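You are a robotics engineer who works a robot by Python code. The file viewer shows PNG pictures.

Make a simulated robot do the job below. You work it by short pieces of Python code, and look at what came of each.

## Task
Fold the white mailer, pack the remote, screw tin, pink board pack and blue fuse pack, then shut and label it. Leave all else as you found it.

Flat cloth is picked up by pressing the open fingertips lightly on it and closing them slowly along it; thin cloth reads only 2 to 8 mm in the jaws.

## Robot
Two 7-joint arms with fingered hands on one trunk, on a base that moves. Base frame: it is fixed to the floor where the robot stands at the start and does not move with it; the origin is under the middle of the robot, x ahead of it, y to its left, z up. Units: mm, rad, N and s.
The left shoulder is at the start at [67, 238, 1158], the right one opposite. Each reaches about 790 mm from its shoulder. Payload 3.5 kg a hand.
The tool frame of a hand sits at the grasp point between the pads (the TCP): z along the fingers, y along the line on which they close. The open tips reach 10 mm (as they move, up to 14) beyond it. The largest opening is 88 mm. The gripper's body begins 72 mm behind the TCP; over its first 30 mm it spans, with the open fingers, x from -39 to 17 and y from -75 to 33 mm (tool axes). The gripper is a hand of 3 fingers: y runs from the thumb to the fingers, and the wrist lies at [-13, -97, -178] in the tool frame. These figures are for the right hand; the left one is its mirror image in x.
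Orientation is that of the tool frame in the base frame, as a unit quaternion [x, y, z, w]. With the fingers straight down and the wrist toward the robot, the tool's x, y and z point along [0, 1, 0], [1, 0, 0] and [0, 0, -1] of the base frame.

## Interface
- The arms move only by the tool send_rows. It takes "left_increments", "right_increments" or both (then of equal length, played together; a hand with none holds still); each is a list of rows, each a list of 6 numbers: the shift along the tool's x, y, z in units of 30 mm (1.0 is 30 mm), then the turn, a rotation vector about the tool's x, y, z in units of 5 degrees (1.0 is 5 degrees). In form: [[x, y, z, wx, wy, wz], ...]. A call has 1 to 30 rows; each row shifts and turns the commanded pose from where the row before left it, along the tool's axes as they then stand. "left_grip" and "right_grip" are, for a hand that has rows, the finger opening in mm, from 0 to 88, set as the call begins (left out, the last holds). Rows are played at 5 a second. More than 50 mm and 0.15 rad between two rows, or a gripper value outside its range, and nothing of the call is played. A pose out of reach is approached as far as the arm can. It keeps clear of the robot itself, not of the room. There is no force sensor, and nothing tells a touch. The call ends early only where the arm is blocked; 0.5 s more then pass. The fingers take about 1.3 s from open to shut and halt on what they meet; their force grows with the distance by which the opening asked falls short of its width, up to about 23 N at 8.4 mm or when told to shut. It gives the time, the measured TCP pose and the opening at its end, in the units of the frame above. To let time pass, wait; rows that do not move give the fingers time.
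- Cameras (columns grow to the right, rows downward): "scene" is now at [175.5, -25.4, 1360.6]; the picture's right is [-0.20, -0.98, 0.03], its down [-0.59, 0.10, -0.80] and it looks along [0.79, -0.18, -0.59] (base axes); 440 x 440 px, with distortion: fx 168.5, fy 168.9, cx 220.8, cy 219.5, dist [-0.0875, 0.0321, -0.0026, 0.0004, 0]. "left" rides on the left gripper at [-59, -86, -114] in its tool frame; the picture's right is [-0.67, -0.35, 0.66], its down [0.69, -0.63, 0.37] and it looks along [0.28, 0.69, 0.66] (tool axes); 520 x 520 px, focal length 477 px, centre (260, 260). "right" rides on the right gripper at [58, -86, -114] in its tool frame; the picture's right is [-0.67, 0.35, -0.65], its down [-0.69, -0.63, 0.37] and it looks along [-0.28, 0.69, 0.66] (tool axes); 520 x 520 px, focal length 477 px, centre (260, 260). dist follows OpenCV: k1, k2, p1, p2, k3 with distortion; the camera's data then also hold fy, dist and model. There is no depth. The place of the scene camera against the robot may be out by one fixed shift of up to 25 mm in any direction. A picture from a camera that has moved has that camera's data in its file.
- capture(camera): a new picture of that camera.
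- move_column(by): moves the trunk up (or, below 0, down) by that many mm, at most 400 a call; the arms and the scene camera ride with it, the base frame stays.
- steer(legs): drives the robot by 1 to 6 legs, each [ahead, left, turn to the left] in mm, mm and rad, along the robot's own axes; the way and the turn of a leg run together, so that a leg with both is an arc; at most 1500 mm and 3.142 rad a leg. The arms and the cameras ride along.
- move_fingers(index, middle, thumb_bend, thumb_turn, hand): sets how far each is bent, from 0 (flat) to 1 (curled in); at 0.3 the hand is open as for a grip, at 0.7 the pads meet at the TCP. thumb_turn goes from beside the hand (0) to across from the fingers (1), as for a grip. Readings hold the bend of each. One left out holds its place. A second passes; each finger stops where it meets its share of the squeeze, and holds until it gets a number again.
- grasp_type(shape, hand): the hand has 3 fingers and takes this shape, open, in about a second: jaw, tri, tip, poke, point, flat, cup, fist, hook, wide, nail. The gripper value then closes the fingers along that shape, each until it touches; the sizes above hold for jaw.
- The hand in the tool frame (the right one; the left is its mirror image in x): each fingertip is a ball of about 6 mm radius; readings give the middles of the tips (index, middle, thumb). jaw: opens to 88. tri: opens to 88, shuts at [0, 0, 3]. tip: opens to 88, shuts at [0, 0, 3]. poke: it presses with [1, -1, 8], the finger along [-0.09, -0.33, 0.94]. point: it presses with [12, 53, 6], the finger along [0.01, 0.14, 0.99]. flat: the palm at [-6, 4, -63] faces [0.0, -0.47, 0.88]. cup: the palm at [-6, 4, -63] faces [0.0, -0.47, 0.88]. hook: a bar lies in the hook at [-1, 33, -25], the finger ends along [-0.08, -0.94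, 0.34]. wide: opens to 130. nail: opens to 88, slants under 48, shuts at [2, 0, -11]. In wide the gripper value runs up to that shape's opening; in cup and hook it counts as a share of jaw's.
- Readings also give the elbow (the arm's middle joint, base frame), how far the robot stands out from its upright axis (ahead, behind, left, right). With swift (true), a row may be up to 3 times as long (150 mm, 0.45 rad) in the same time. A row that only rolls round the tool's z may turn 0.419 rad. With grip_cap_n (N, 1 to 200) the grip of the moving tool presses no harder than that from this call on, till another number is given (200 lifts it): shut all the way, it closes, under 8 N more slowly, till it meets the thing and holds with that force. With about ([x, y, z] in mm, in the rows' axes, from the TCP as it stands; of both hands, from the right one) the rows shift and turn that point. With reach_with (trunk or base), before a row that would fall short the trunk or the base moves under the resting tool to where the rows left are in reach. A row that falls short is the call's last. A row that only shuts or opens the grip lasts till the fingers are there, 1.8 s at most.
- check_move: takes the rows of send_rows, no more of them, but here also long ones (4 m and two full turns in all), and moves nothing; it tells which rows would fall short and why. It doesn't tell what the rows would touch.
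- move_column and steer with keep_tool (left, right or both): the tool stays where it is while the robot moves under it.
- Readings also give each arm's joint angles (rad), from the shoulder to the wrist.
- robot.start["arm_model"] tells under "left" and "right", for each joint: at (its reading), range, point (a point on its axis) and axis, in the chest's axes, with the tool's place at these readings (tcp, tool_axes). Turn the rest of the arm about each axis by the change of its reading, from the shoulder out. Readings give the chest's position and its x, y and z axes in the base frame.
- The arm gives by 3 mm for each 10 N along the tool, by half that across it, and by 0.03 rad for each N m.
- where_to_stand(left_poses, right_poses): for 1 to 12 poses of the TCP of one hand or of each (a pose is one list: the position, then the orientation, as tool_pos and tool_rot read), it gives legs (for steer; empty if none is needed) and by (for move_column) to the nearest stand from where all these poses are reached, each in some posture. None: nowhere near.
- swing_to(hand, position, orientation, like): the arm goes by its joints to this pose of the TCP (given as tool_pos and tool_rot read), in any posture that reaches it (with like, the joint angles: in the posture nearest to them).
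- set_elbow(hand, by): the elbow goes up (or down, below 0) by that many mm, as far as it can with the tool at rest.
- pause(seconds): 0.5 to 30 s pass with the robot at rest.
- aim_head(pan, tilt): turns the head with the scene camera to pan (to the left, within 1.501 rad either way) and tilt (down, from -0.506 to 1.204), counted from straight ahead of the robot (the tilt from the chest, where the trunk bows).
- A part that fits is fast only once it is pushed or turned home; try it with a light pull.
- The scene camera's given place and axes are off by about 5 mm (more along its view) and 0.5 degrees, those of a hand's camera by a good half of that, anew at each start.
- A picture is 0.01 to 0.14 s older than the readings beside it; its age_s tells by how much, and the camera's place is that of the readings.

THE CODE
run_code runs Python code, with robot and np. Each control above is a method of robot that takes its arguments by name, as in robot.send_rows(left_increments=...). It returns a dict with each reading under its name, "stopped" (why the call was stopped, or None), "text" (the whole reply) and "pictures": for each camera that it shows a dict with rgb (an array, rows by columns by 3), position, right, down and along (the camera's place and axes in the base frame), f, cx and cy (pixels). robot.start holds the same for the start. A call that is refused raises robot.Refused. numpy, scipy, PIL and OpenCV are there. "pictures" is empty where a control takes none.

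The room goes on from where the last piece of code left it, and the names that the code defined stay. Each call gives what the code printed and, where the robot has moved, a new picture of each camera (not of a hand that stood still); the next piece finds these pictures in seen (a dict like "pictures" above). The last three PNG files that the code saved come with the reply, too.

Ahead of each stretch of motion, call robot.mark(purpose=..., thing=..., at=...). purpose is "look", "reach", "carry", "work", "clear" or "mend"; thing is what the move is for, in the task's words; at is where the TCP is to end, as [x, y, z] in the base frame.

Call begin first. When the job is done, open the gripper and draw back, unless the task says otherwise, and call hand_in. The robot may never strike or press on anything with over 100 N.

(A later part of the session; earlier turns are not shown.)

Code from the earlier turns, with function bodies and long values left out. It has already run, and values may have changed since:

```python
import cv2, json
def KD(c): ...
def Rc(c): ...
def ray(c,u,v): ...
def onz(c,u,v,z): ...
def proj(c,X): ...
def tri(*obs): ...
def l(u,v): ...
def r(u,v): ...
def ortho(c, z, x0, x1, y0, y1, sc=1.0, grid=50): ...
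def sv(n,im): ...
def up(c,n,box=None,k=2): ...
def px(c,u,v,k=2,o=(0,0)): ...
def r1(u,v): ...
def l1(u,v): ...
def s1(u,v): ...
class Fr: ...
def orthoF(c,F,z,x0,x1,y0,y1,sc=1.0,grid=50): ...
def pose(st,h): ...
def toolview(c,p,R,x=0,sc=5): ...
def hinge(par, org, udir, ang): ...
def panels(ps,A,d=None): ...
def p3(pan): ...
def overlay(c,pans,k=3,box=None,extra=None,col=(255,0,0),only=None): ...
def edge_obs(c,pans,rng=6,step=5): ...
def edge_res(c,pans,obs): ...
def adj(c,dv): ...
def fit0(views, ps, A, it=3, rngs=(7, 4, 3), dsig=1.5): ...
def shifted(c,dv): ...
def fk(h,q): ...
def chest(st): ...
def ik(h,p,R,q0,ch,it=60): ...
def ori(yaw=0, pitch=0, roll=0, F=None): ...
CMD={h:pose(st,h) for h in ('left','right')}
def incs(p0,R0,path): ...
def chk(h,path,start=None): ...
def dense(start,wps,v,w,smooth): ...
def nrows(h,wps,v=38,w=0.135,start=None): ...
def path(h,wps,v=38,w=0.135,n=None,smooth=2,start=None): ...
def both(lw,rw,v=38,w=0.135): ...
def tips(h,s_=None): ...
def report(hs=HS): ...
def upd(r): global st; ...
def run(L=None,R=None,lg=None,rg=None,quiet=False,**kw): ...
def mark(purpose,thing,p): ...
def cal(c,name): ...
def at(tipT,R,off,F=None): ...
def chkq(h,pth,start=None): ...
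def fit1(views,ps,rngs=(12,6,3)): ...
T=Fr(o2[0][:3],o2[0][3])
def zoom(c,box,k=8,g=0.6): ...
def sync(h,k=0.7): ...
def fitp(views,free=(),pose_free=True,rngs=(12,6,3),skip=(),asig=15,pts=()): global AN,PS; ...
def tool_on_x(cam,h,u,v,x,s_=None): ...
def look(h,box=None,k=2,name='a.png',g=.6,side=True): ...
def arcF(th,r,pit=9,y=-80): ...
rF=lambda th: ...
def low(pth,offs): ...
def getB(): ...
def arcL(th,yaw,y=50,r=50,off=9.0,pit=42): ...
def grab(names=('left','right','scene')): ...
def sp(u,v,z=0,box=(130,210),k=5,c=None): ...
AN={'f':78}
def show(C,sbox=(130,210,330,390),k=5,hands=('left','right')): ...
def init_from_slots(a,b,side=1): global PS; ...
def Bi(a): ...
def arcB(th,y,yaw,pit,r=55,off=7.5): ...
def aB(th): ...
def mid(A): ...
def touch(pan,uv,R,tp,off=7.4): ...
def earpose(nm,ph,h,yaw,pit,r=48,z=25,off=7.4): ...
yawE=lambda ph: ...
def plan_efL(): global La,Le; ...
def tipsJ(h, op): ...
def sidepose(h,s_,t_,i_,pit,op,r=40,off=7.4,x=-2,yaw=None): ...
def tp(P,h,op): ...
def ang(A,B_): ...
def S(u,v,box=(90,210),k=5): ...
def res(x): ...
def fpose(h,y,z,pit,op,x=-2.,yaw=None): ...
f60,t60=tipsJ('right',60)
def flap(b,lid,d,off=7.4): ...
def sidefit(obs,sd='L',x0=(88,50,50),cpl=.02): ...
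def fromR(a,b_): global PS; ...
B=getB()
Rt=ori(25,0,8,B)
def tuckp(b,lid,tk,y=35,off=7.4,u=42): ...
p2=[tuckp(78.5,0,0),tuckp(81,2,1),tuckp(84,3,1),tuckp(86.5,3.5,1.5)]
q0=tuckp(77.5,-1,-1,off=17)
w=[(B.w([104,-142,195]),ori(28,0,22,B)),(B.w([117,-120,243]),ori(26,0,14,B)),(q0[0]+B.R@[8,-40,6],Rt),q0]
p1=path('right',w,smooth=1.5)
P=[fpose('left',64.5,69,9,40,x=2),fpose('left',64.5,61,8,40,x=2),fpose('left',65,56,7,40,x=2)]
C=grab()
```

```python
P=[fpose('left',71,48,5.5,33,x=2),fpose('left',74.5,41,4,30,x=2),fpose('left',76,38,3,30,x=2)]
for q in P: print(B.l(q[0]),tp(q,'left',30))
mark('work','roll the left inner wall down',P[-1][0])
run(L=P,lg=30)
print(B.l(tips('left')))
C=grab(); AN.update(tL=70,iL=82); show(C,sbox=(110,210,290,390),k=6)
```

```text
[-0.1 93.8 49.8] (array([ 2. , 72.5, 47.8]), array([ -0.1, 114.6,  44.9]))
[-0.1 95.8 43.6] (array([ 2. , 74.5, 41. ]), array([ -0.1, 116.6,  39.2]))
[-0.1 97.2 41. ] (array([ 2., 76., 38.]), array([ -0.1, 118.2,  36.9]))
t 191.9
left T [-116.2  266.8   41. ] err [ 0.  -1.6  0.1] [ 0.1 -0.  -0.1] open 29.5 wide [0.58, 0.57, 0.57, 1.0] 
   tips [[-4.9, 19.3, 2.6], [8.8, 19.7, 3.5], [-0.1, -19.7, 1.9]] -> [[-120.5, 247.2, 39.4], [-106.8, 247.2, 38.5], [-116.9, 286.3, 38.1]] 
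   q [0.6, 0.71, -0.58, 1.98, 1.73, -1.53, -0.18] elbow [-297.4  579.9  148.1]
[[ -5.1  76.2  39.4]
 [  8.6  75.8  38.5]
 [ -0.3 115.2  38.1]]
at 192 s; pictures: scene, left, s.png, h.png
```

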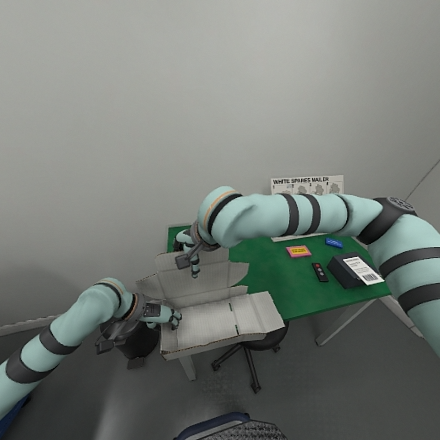

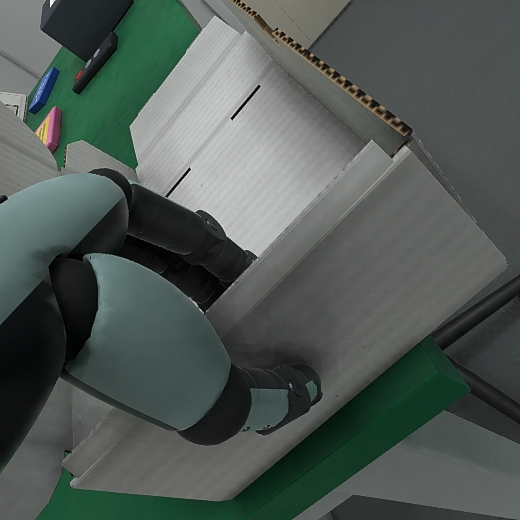

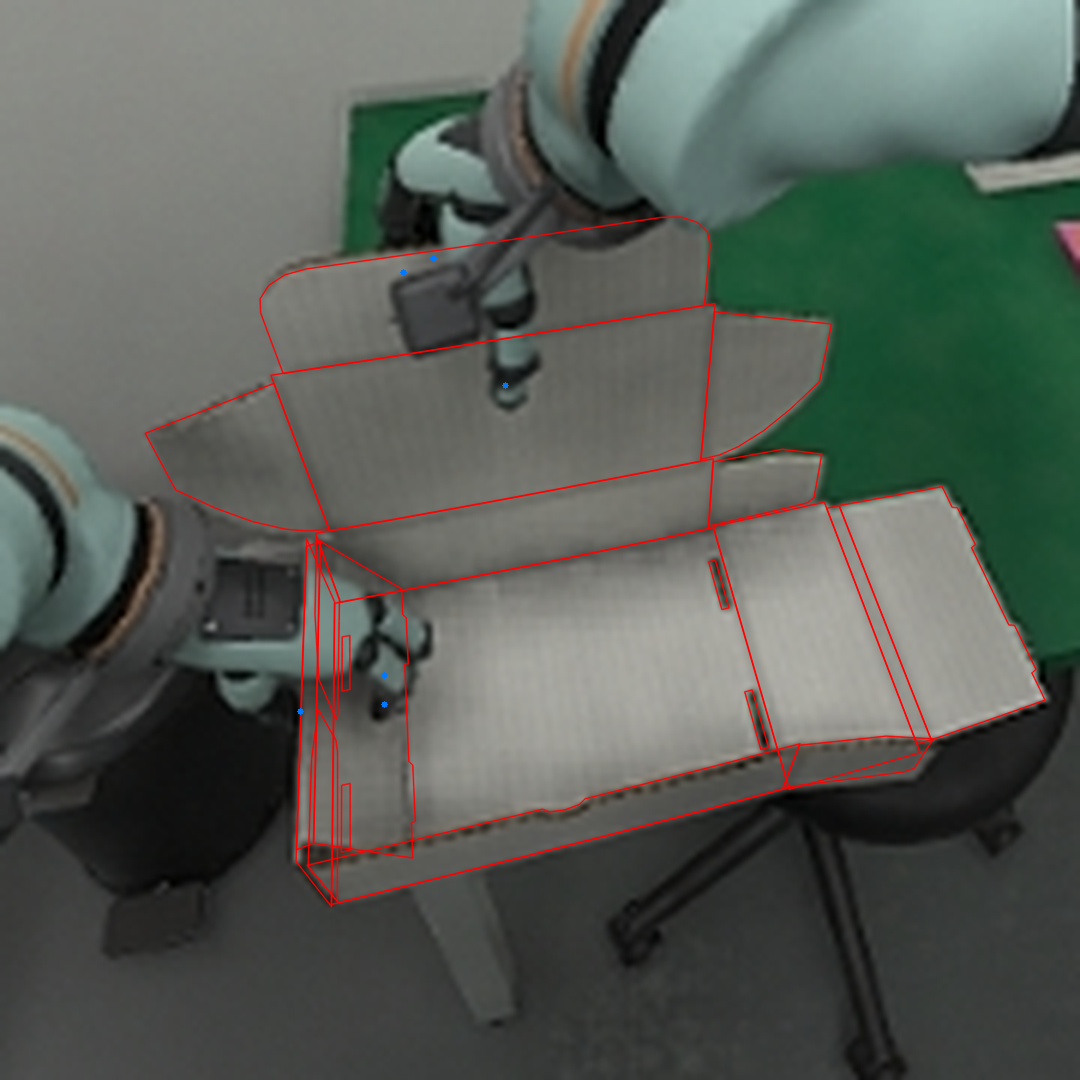

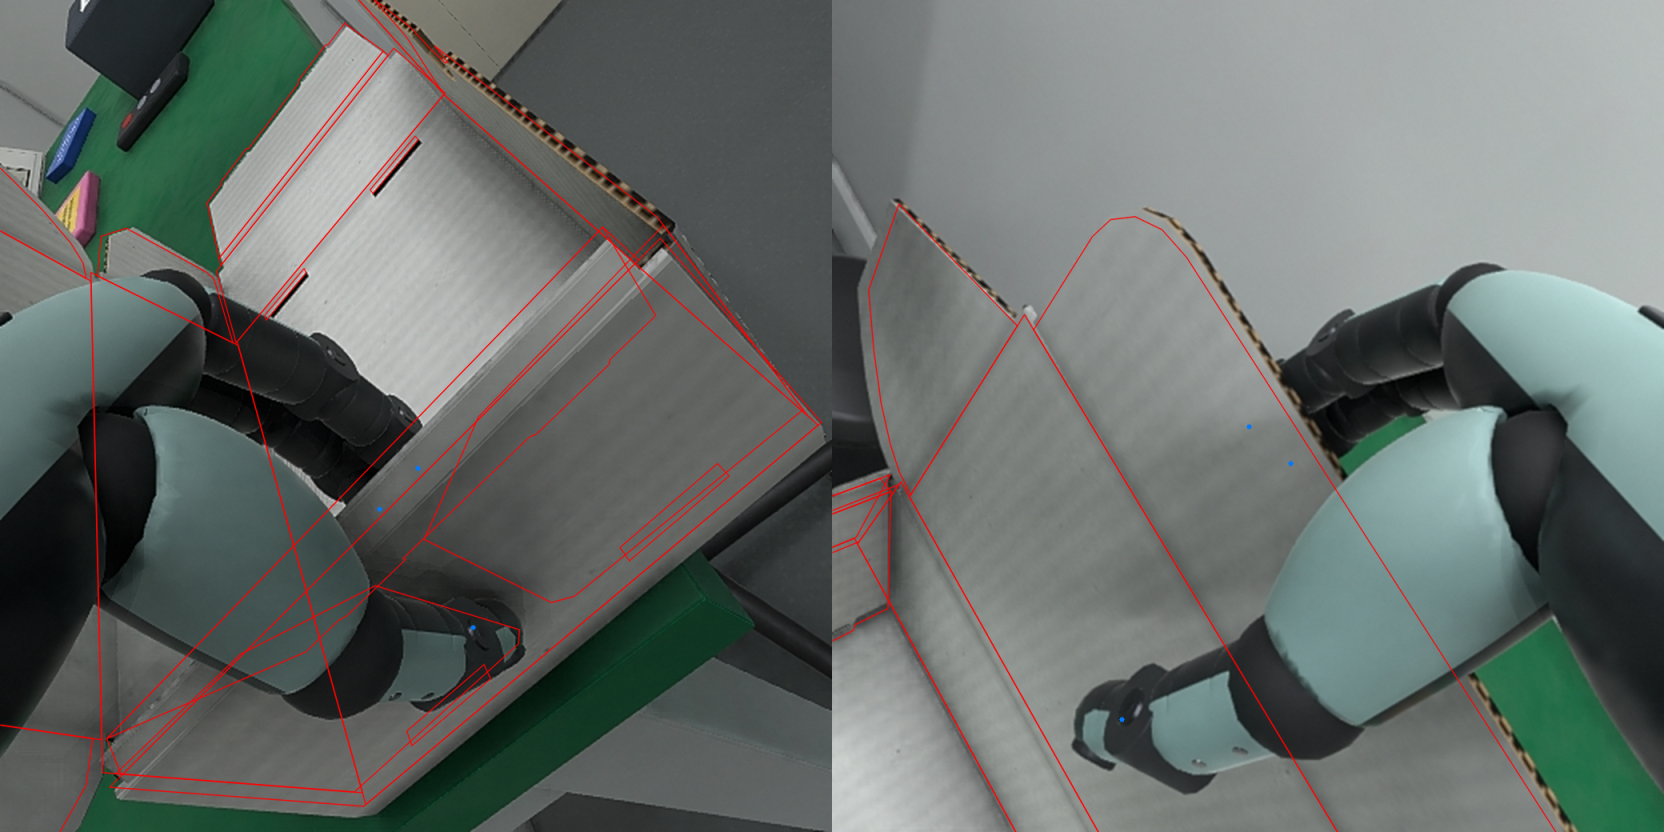

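```python
R0_=ori(-90,1,0,B)
P=[(B.w([0,103,38]),ori(-90,2,0,B)),(B.w([0,104.8,36.5]),R0_)]
mark('work','press the left inner wall out against the ears',P[-1][0])
r=run(L=P+[P[-1]]*3,lg=0); print(r['text'][:400])
print(B.l(tips('left')))
C=grab(); AN.update(sL=90,tL=80,iL=100); show(C,sbox=(130,270,230,380),k=9)
```

```text
t 193.8
left T [-115.2  274.4   35.8] err [ 1.1 -1.6 -0.7] [0.2 0.  0. ] open 14.7 wide [0.66, 0.66, 0.64, 1.0] 
   tips [[-7.9, 10.6, 2.1], [9.1, 11.6, 2.2], [-1.1, -8.5, 1.6]] -> [[-122.7, 263.5, 33.9], [-105.7, 263.1, 33.8], [-116.6, 282.8, 34.1]] 
   q [0.61, 0.72, -0.59, 1.98, 1.73, -1.55, -0.16] elbow [-295.1  586.   155.7]
time: 193.8
left_tool_pos: [755.8, 577.6, 837.6]
left_tool_rot: [0.991, -0.131, -0.001, 0.007]
left_opening: 14.7
left_shape: wide
left_bend: [0.66, 0.66, 0.64, 1.0]
left_fingertips: [[-7.9, 10.6, 2.1], [9.1, 11.6, 2.2], [-1.1, -8.5, 1.6]]
left_joint angles: [0.609, 0.723, -0.592, 1.977, 1.728, -1.548, -0.159]
left_elbow: [674.2, 928.0, 957.5]
right_tool_pos: [780.3, 480.0, 1046.6]
right_tool_rot:
[[ -6.8  92.6  33.9]
 [ 10.2  91.6  33.8]
 [ -0.  111.7  34.1]]
at 194 s; pictures: scene, left, s.png, h.png
```

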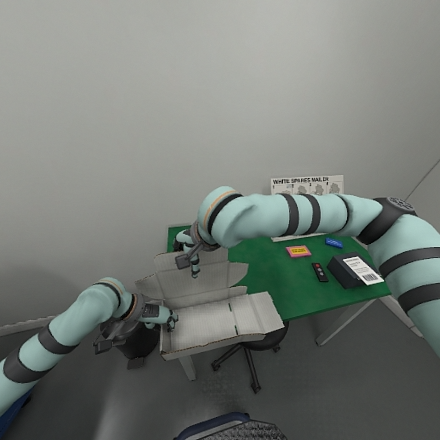

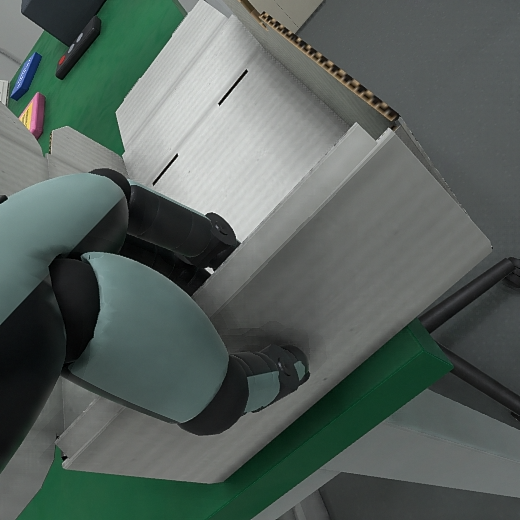

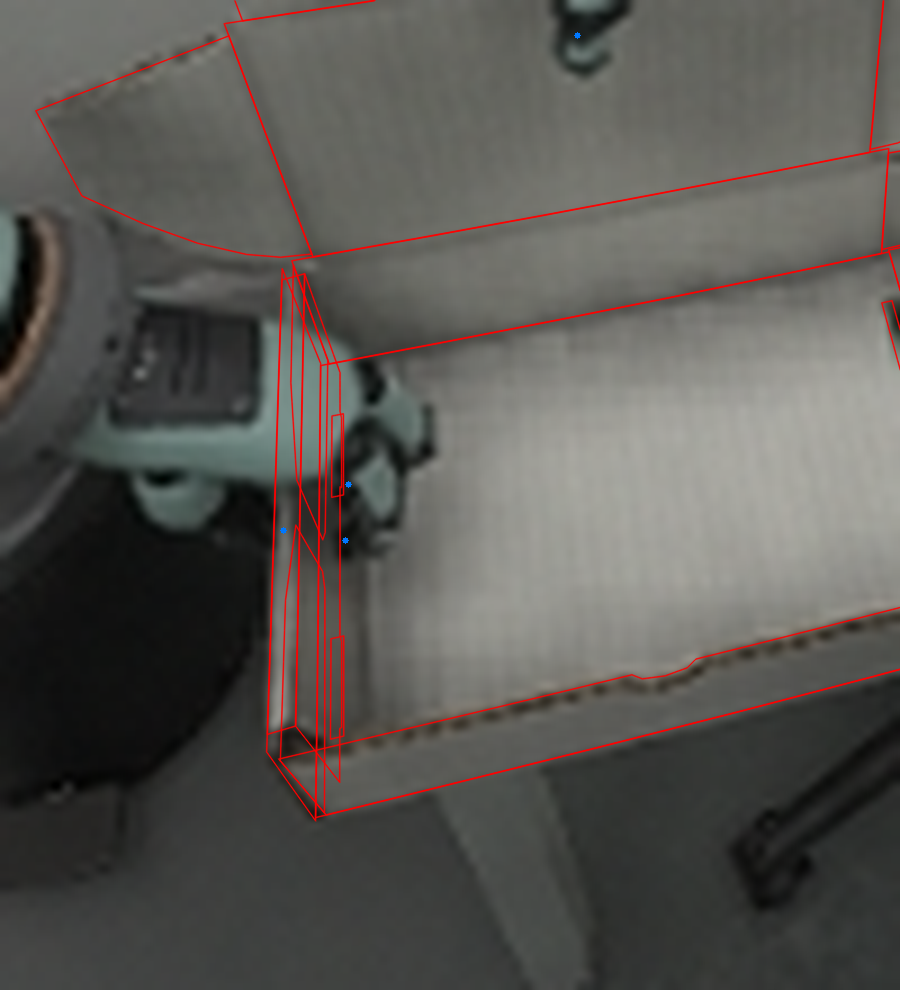

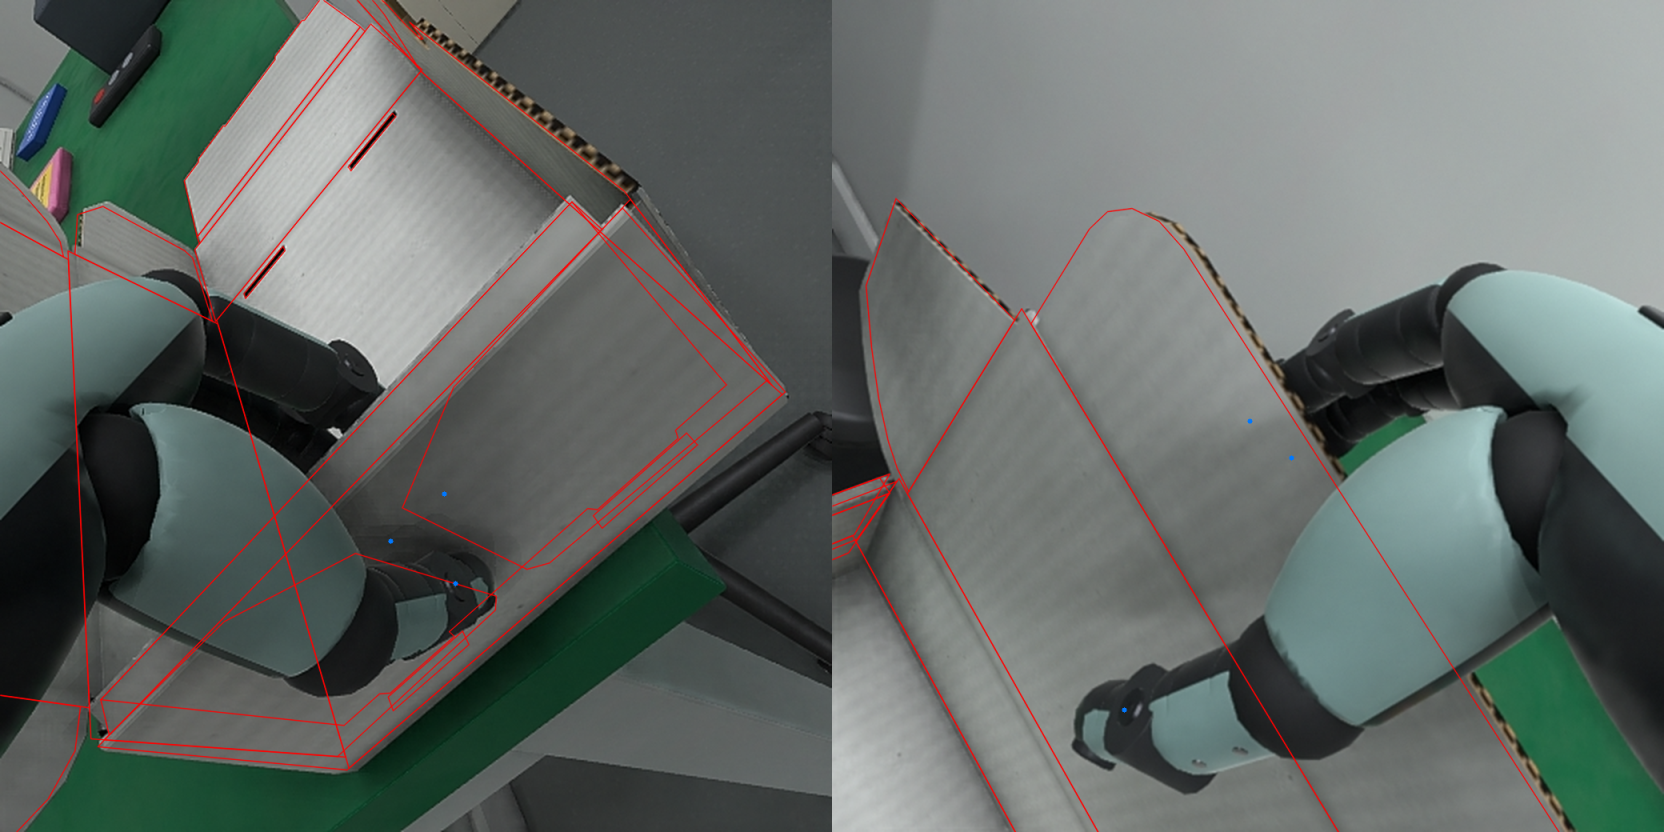

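```python
print(r['text'][400:1500])
sv('a.png',np.hstack([zoom(C['right'],(0,270,110,420),7,0.6),zoom(C['scene'],(150,290,200,365),14,0.6)]))
sv('b.png',np.hstack([zoom(C['left'],(320,70,440,190),8,0.8),zoom(C['left'],(30,390,150,510),8,0.8)]))
```

```text
[0.639, 0.766, 0.046, -0.053]
right_opening: 59.9
right_shape: wide
right_bend: [0.42, 0.43, 0.43, 0.99]
right_fingertips: [[4.5, 35.8, 4.1], [-9.4, 36.3, 3.2], [0.5, -37.3, 2.0]]
right_joint angles: [1.62, 0.831, -1.131, 2.063, 1.597, -1.504, 1.655]
right_elbow: [579.4, 162.5, 1192.6]
left joints allow a turn about the tool's z of: [1.745, -2.269]
trunk travel left (down, up): [-232.0, 222.0]
robot x, y, heading: [345.6, 601.1, -0.297]
stands out: [511.0, 254.0, 482.0, 410.0]
chest position: [359.7, 595.7, 1154.9]
chest axes: [[0.9479, -0.2885, -0.1349], [0.2912, 0.9567, 0.0], [0.129, -0.0392, 0.9909]]
head pan, tilt: [-0.206, 0.503]
at 194 s; pictures: a.png, b.png
```

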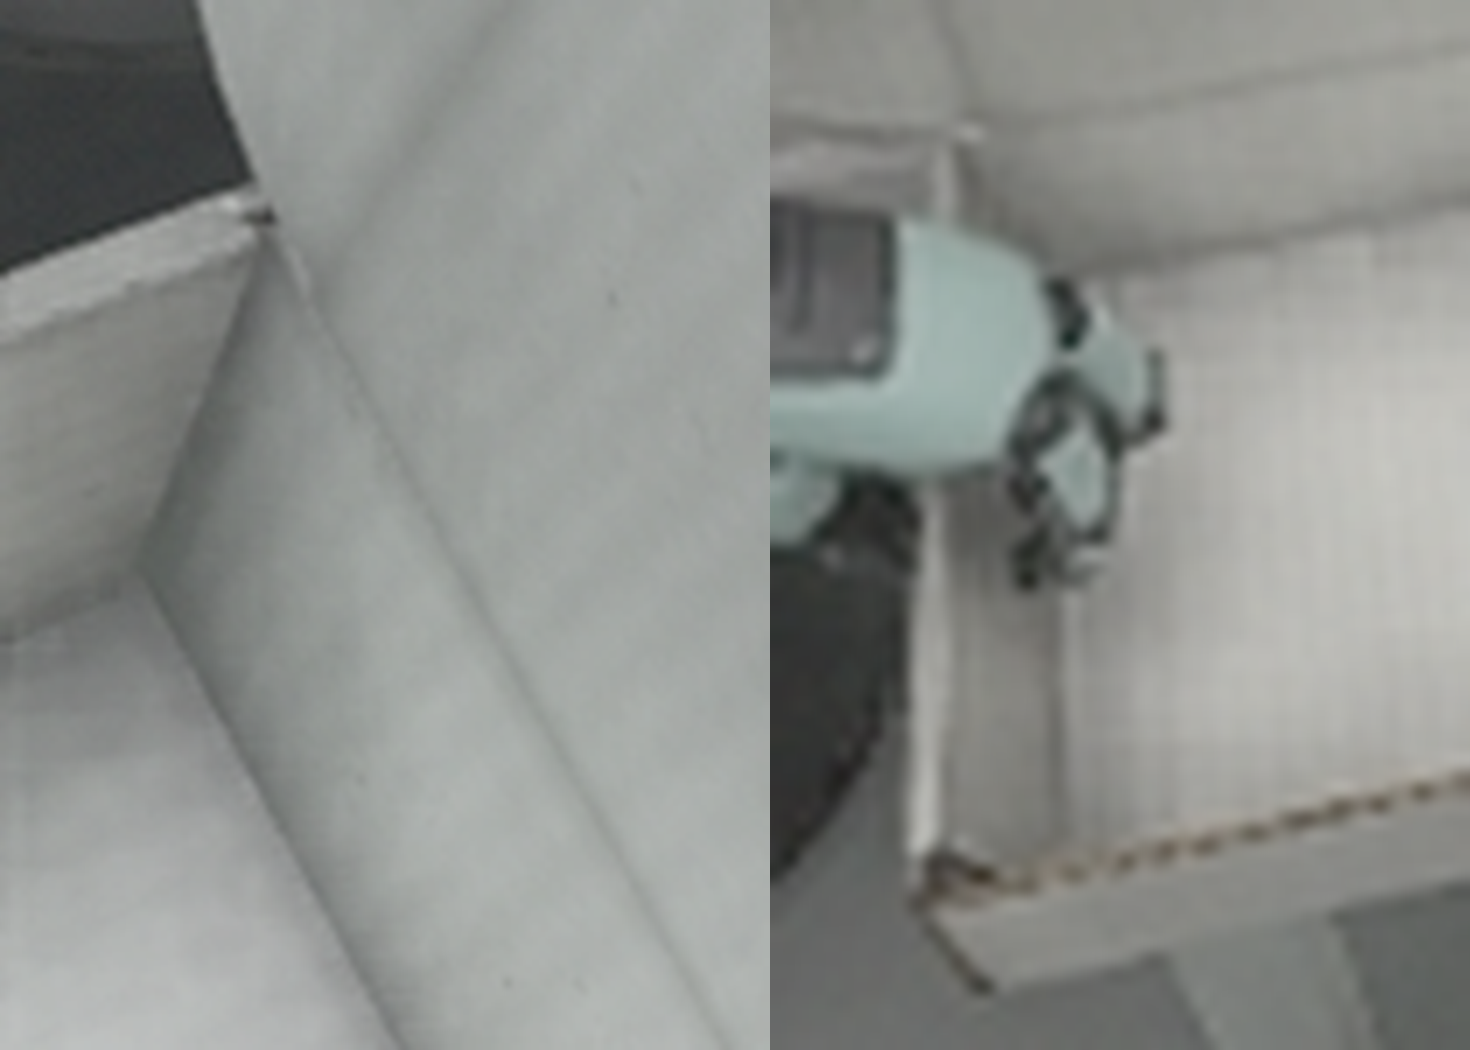

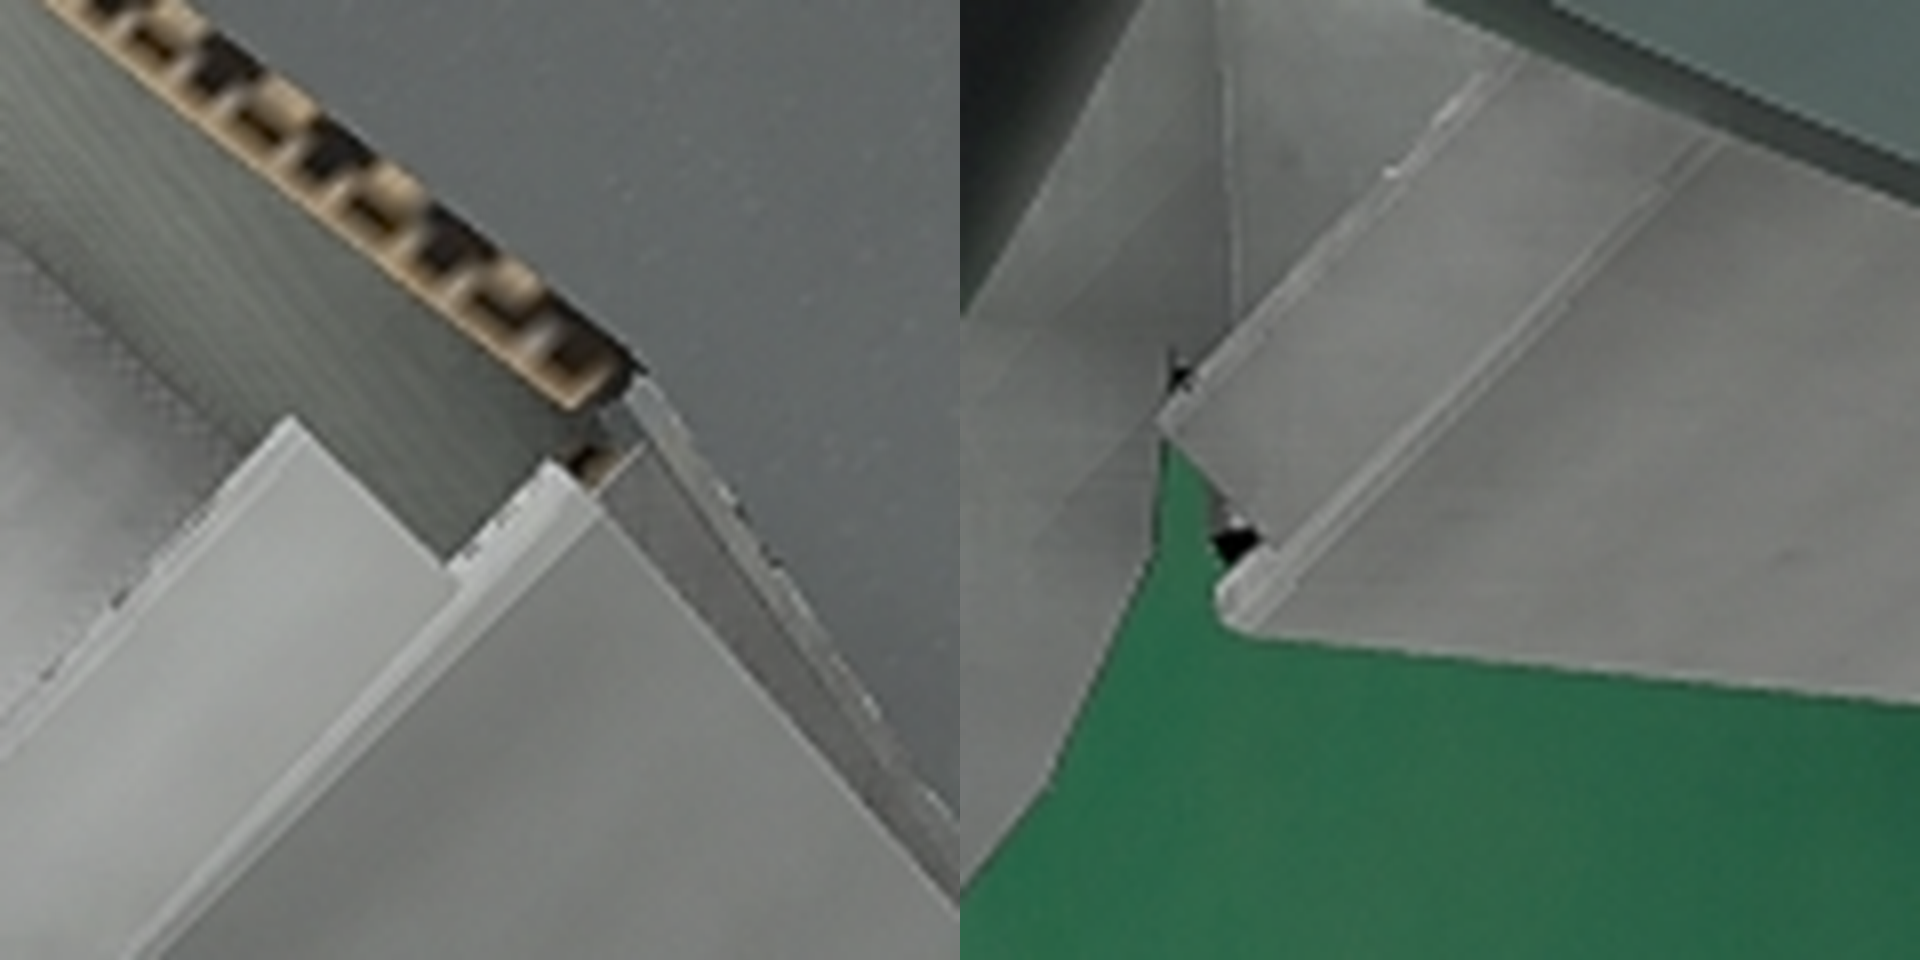

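```python
cs=cal(C['scene'],'scene'); cl=cal(C['left'],'left'); cr=cal(C['right'],'right')
def onx(c,u,v,x,F=None):
    F=F or B; o,d=ray(c,u,v); o=F.R.T@(o-F.o); d=F.R.T@d; return (o+d*(x-o[0])/d[0]).round(1)
print('i front',onx(cl,355.8,122,-66),'t front',onx(cl,376.5,141.5,-66),'outer',onx(cl,395,134,-70))
print('i back',onx(cl,55.1,442,66),'t back',onx(cl,69,458,66),'outer',onx(cl,66,468,70))
print('right cam: top',onx(cr,37,302,66),'bottom',onx(cr,19.5,350,63),B.l(onz(cr,19.5,350,T.o[2]+2)))
print('scene bottom',B.l(onz(cs,150+(1062-770)/14-.5,290+750/14-.5,T.o[2]+1)))
print('outer bottom',onx(cl,493,249,-70),onx(cl,222,483,70))
```

```text
i front [-66.  106.5  77. ] t front [-66.  112.5  73.8] outer [-70.  111.8  70.7]
i back [ 66.  101.9  72.8] t back [ 66.  106.9  68.4] outer [ 70.  107.8  67.1]
right cam: top [ 66.  100.9  76.3] bottom [63.  90.7 17.1] [67.8 94.   2. ]
scene bottom [-31.4  91.6   1. ]
outer bottom [-70.  104.9  -7.6] [ 70.  108.2  -2.8]
at 194 s; pictures: none, as the robot has not moved
```

```python
P=[(B.w([0,104.8,36.5]),ori(-90,6,0,B)),(B.w([0,104.8,36.5]),ori(-90,11,0,B))]
mark('work','press the left inner wall out against the ears',P[-1][0])
r=run(L=P+[P[-1]]*2); print([l for l in r['text'].split('\n') if 'click' in l.lower() or 'hear' in l.lower()], set(r.keys())-set(robot.start.keys()))
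print(B.l(tips('left')))
C=grab(); show(C,sbox=(130,270,230,380),k=9)
sv('a.png',np.hstack([zoom(C['right'],(0,270,110,420),7,0.6),zoom(C['scene'],(150,290,200,365),14,0.6)]))
```

```text
t 195.0
left T [-116.9  275.8   35.2] err [-0.5 -0.2 -1.3] [ 0.3 -0.2 -0.1] open 14.3 wide [0.67, 0.65, 0.64, 1.0] 
   tips [[-3.3, 11.0, 2.4], [8.0, 11.1, 2.1], [0.2, -7.9, 0.2]] -> [[-119.8, 264.4, 34.9], [-108.5, 264.7, 35.2], [-116.9, 283.5, 33.5]] 
   q [0.5, 0.71, -0.49, 1.95, 1.81, -1.44, -0.37] elbow [-326.7  588.3  136. ]
[] {"left joints allow a turn about the tool's z of"}
[[ -3.9  93.4  34.9]
 [  7.4  93.3  35.2]
 [ -0.3 112.4  33.5]]
at 195 s; pictures: scene, left, s.png, h.png, a.png
```

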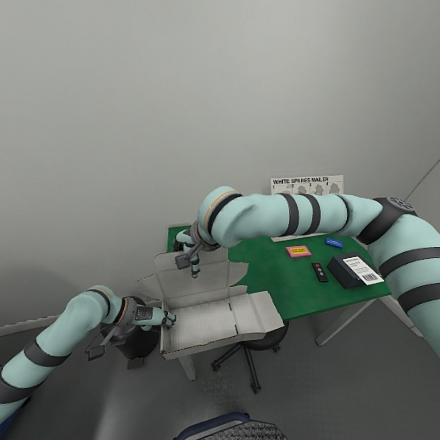

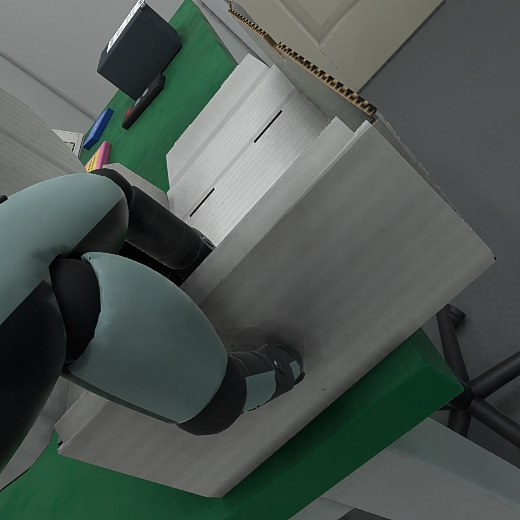

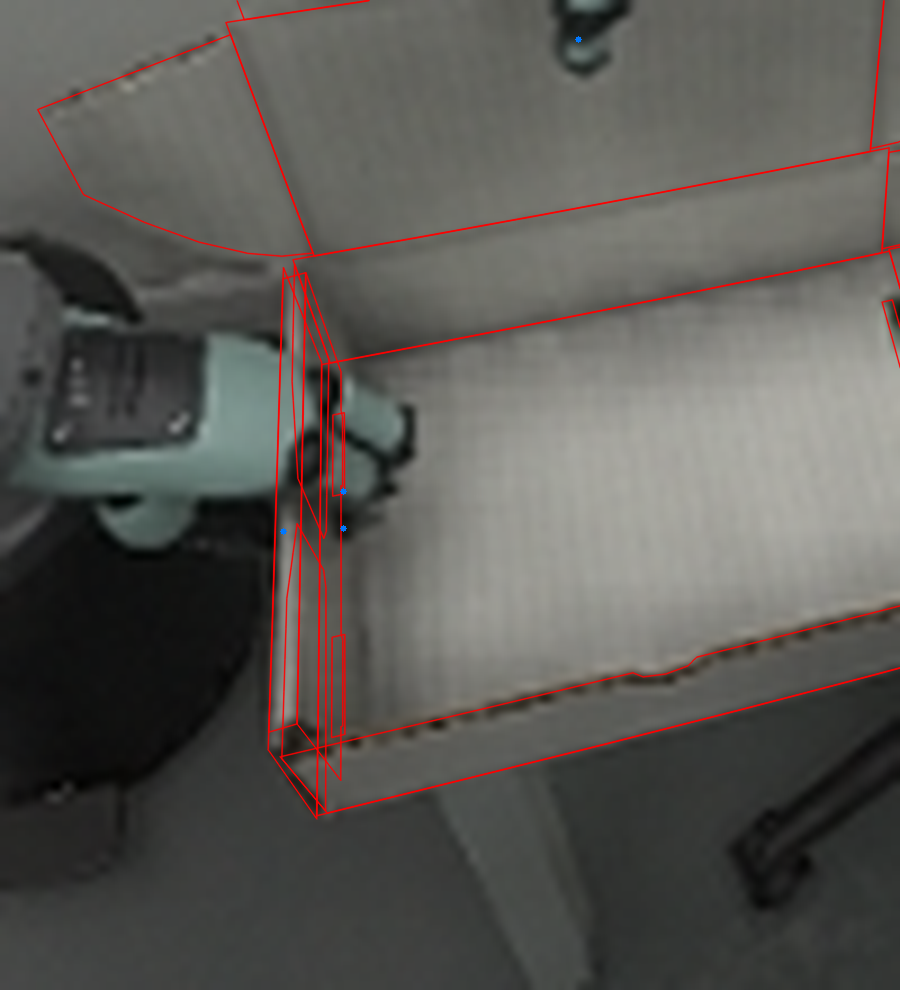

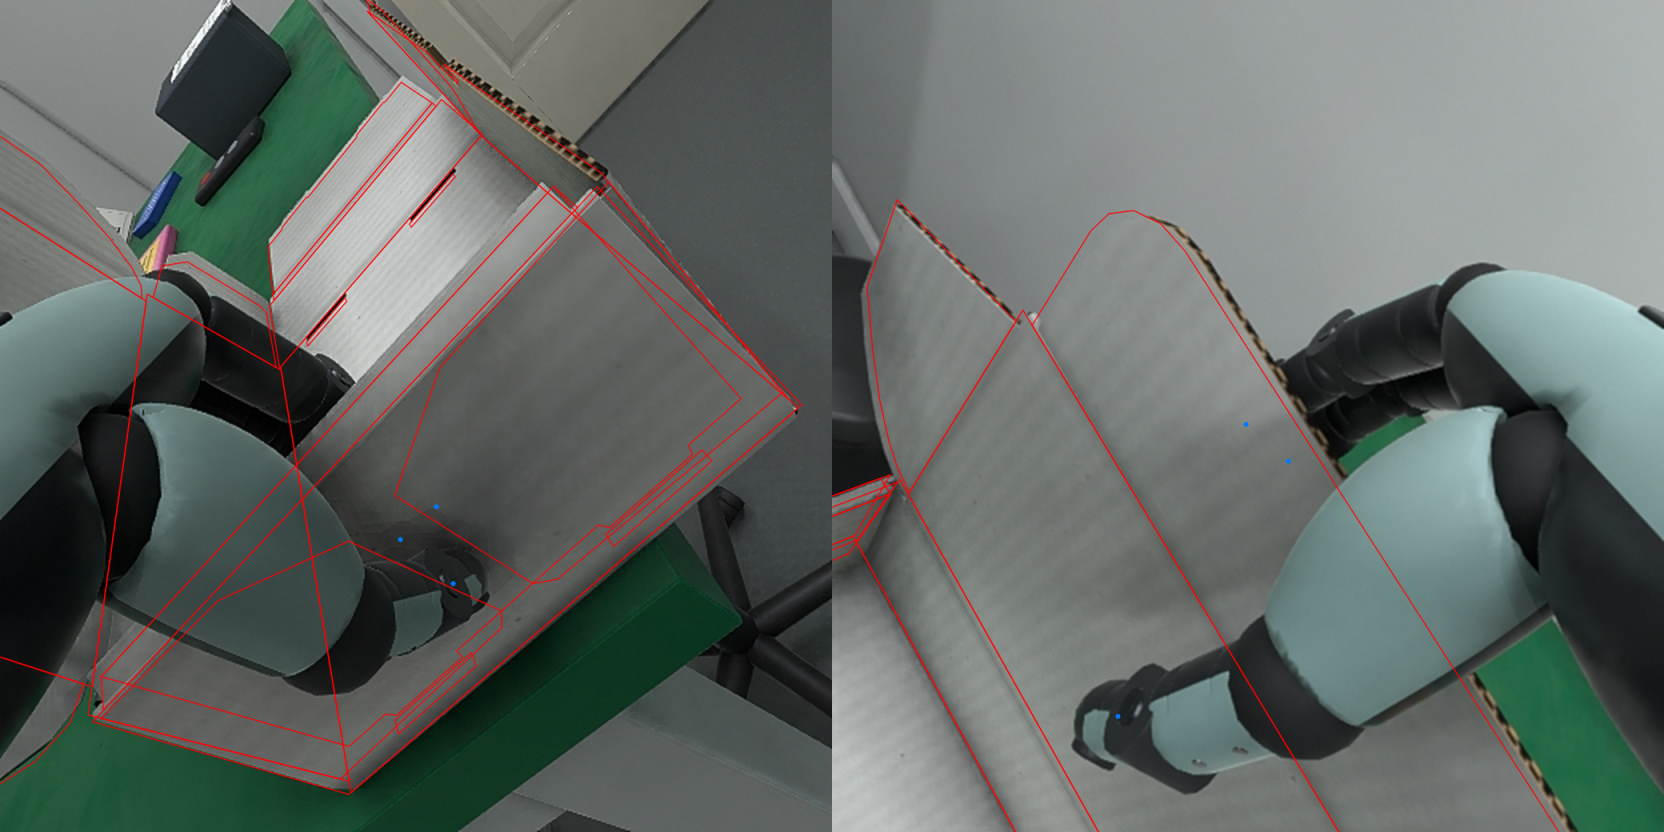

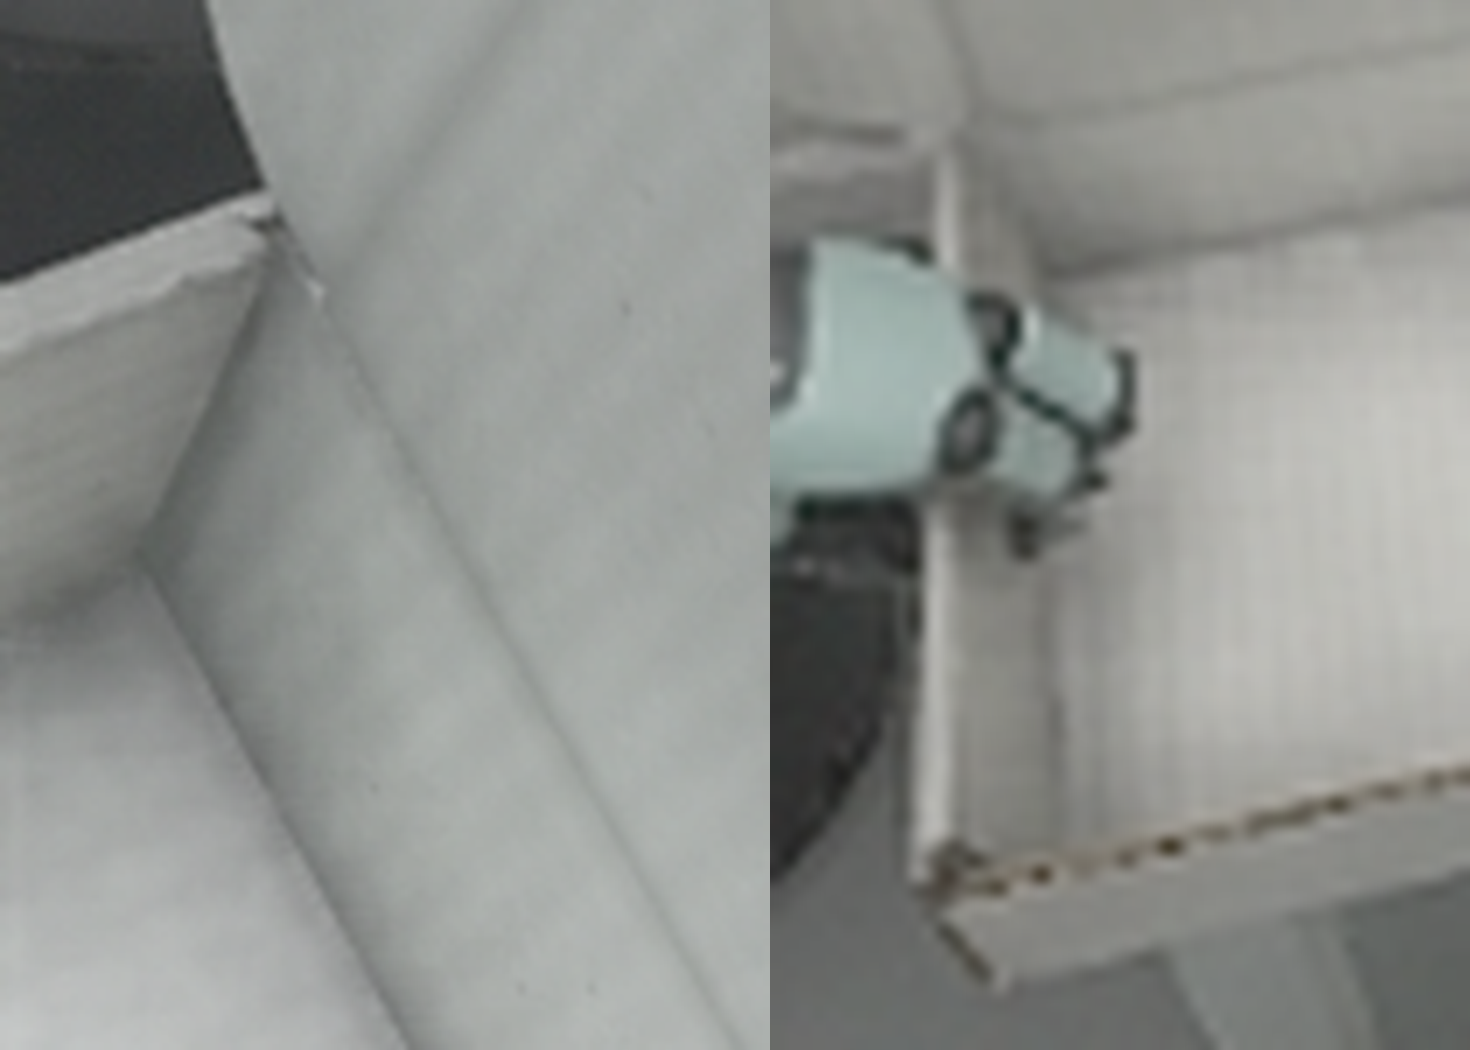

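```python
cs=cal(C['scene'],'scene'); cl=cal(C['left'],'left'); cr=cal(C['right'],'right')
g=C['right']['rgb'][...,0].astype(float); sub=g[270:400,0:110]; sub=cv2.GaussianBlur(sub,(0,0),.6); lo,hi=np.percentile(sub[25:],[2,99.5])
im=cv2.resize(np.clip((sub-lo)/(hi-lo),0,1)*255,None,fx=8,fy=8,interpolation=cv2.INTER_CUBIC).clip(0,255).astype(np.uint8); im=np.dstack([im]*3)
im2=im.copy()
def U(X): return ((proj(cr,X)-[0,270]+.5)*8-.5).round().astype(int)
def ln(a,b,col): u=U([a,b]); cv2.line(im2,tuple(u[0]),tuple(u[1]),col,1,cv2.LINE_AA)
pn=mid({})
for nm in ('b','lid'):
    X=p3(pn[nm])+1.25*pn[nm][0][3]
    for k in range(4): ln(X[k],X[(k+1)%4],(255,255,0))
for (t_,ph),col in zip([(60,262),(60,270),(90,270)],[(255,0,0),(0,255,0),(0,120,255)]):
    q=mid({'sL':90,'tL':t_,'iL':ph-90-t_})['iL']; X=p3(q)-1.25*q[0][3]
    for k in (0,1,2,3,11): ln(X[k],X[(k+1)%12],col)
sv('a.png',np.hstack([im,im2]))
g=C['scene']['rgb'][...,0].astype(float); sub=g[295:365,152:192]; 
sv('b.png',cv2.resize(np.clip((sub-60)/100,0,1)*255,None,fx=15,fy=15,interpolation=cv2.INTER_CUBIC).clip(0,255).astype(np.uint8))
```

```text
at 195 s; pictures: a.png, b.png
```

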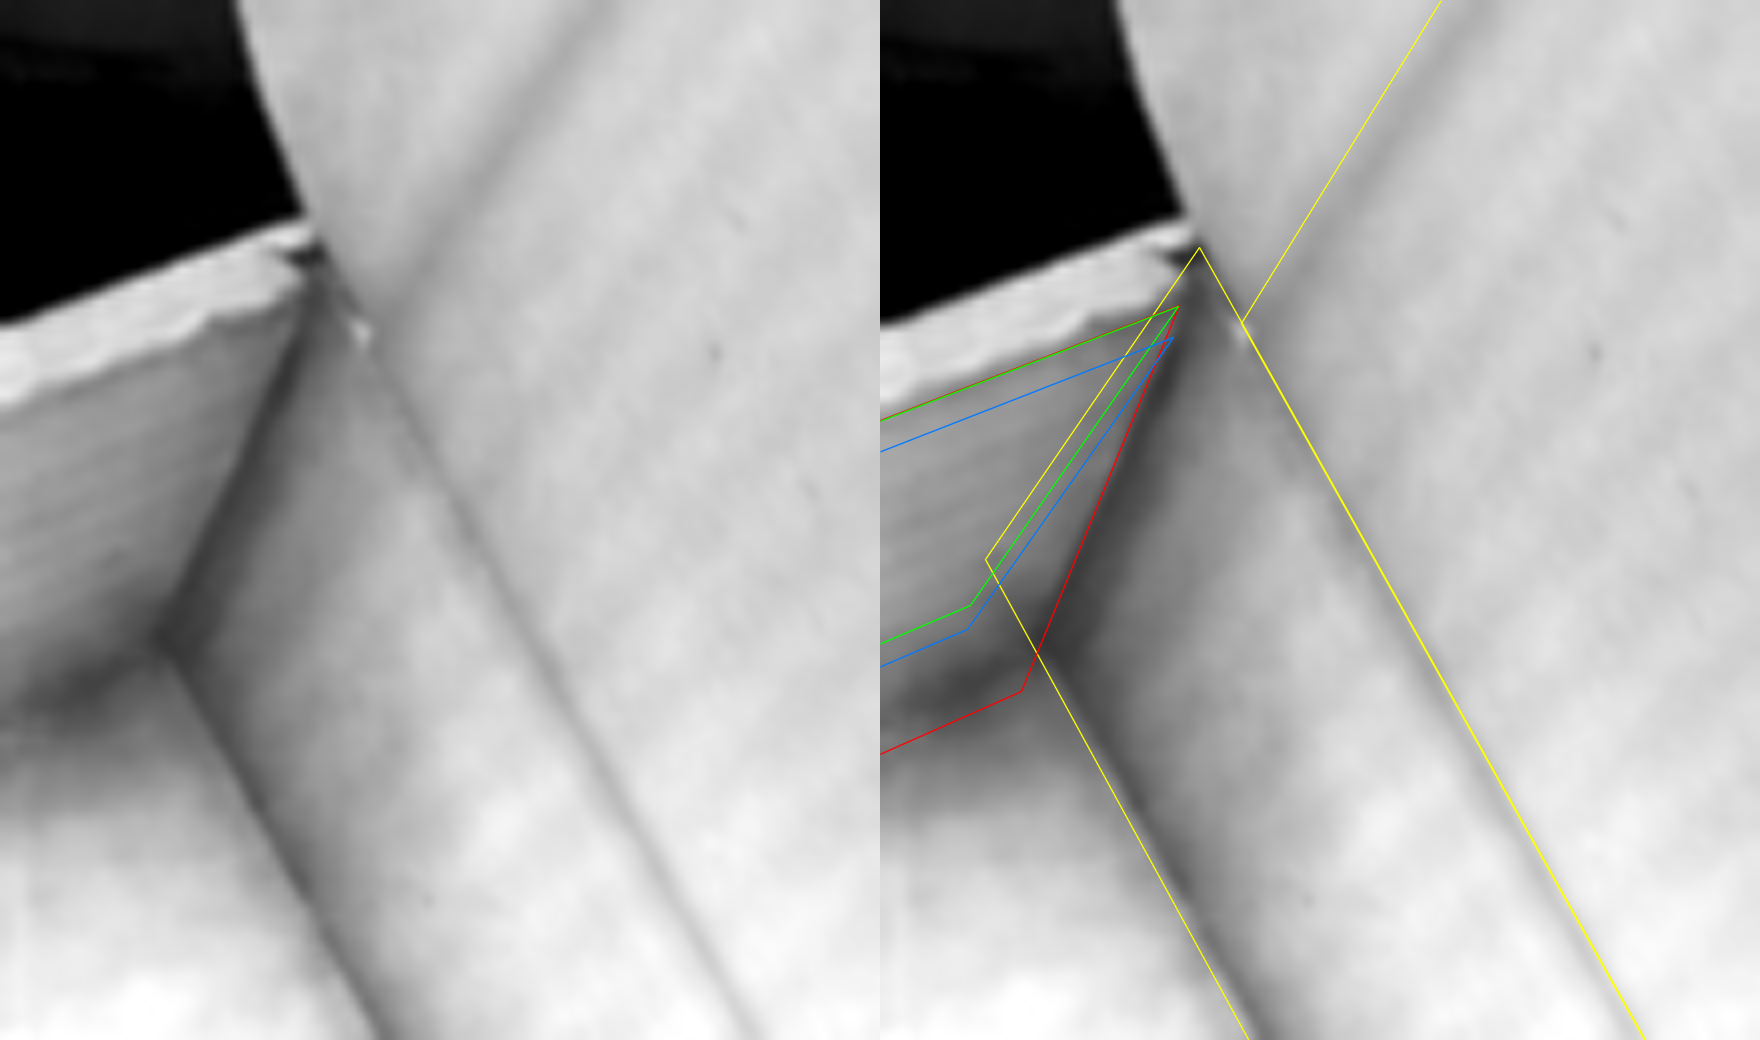

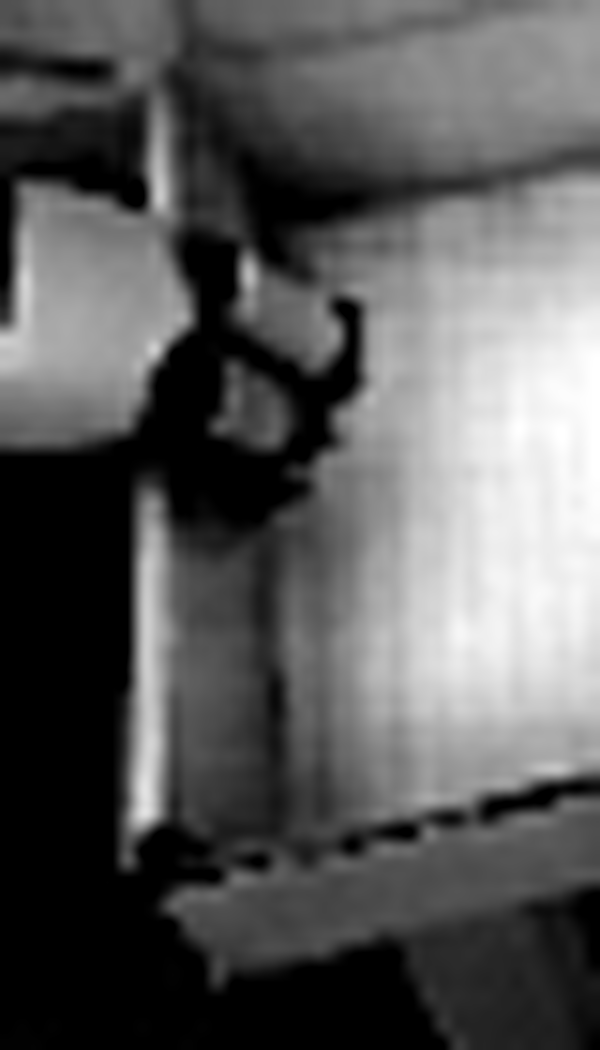

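```python
P=[(B.w([0,104.3,35]),ori(-90,6,0,B)),(B.w([0,104.3,32]),ori(-90,1,0,B)),(B.w([0,104.3,28]),ori(-90,-3,0,B))]
mark('work','press the left inner wall down into its slots',P[-1][0])
r=run(L=P+[P[-1]]*2); print([l for l in r['text'].split('\n') if 'click' in l.lower() or 'hear' in l.lower()], set(r.keys())-set(robot.start.keys()))
print(B.l(tips('left')))
C=grab(); show(C,sbox=(130,270,230,380),k=9)
sv('a.png',np.hstack([zoom(C['right'],(0,270,110,420),7,0.6),zoom(C['scene'],(150,290,200,365),14,0.6)]))
```

```text
t 196.4
left T [-115.6  275.3   32.4] err [ 0.7 -0.1  4.4] [-0.1 -0.2 -0.1] open 13.8 wide [0.71, 0.71, 0.64, 1.0] 
   tips [[-6.3, 7.2, 0.5], [9.3, 8.1, 0.9], [0.4, -8.7, 1.1]] -> [[-121.7, 268.0, 31.5], [-106.0, 267.6, 31.1], [-115.4, 284.1, 31.8]] 
   q [0.65, 0.72, -0.64, 1.97, 1.7, -1.58, -0.1] elbow [-285.5  579.9  161.2]
[] {"left joints allow a turn about the tool's z of"}
[[ -5.6  97.   31.5]
 [ 10.   96.1  31.1]
 [  1.1 112.9  31.8]]
at 196 s; pictures: scene, left, s.png, h.png, a.png
```

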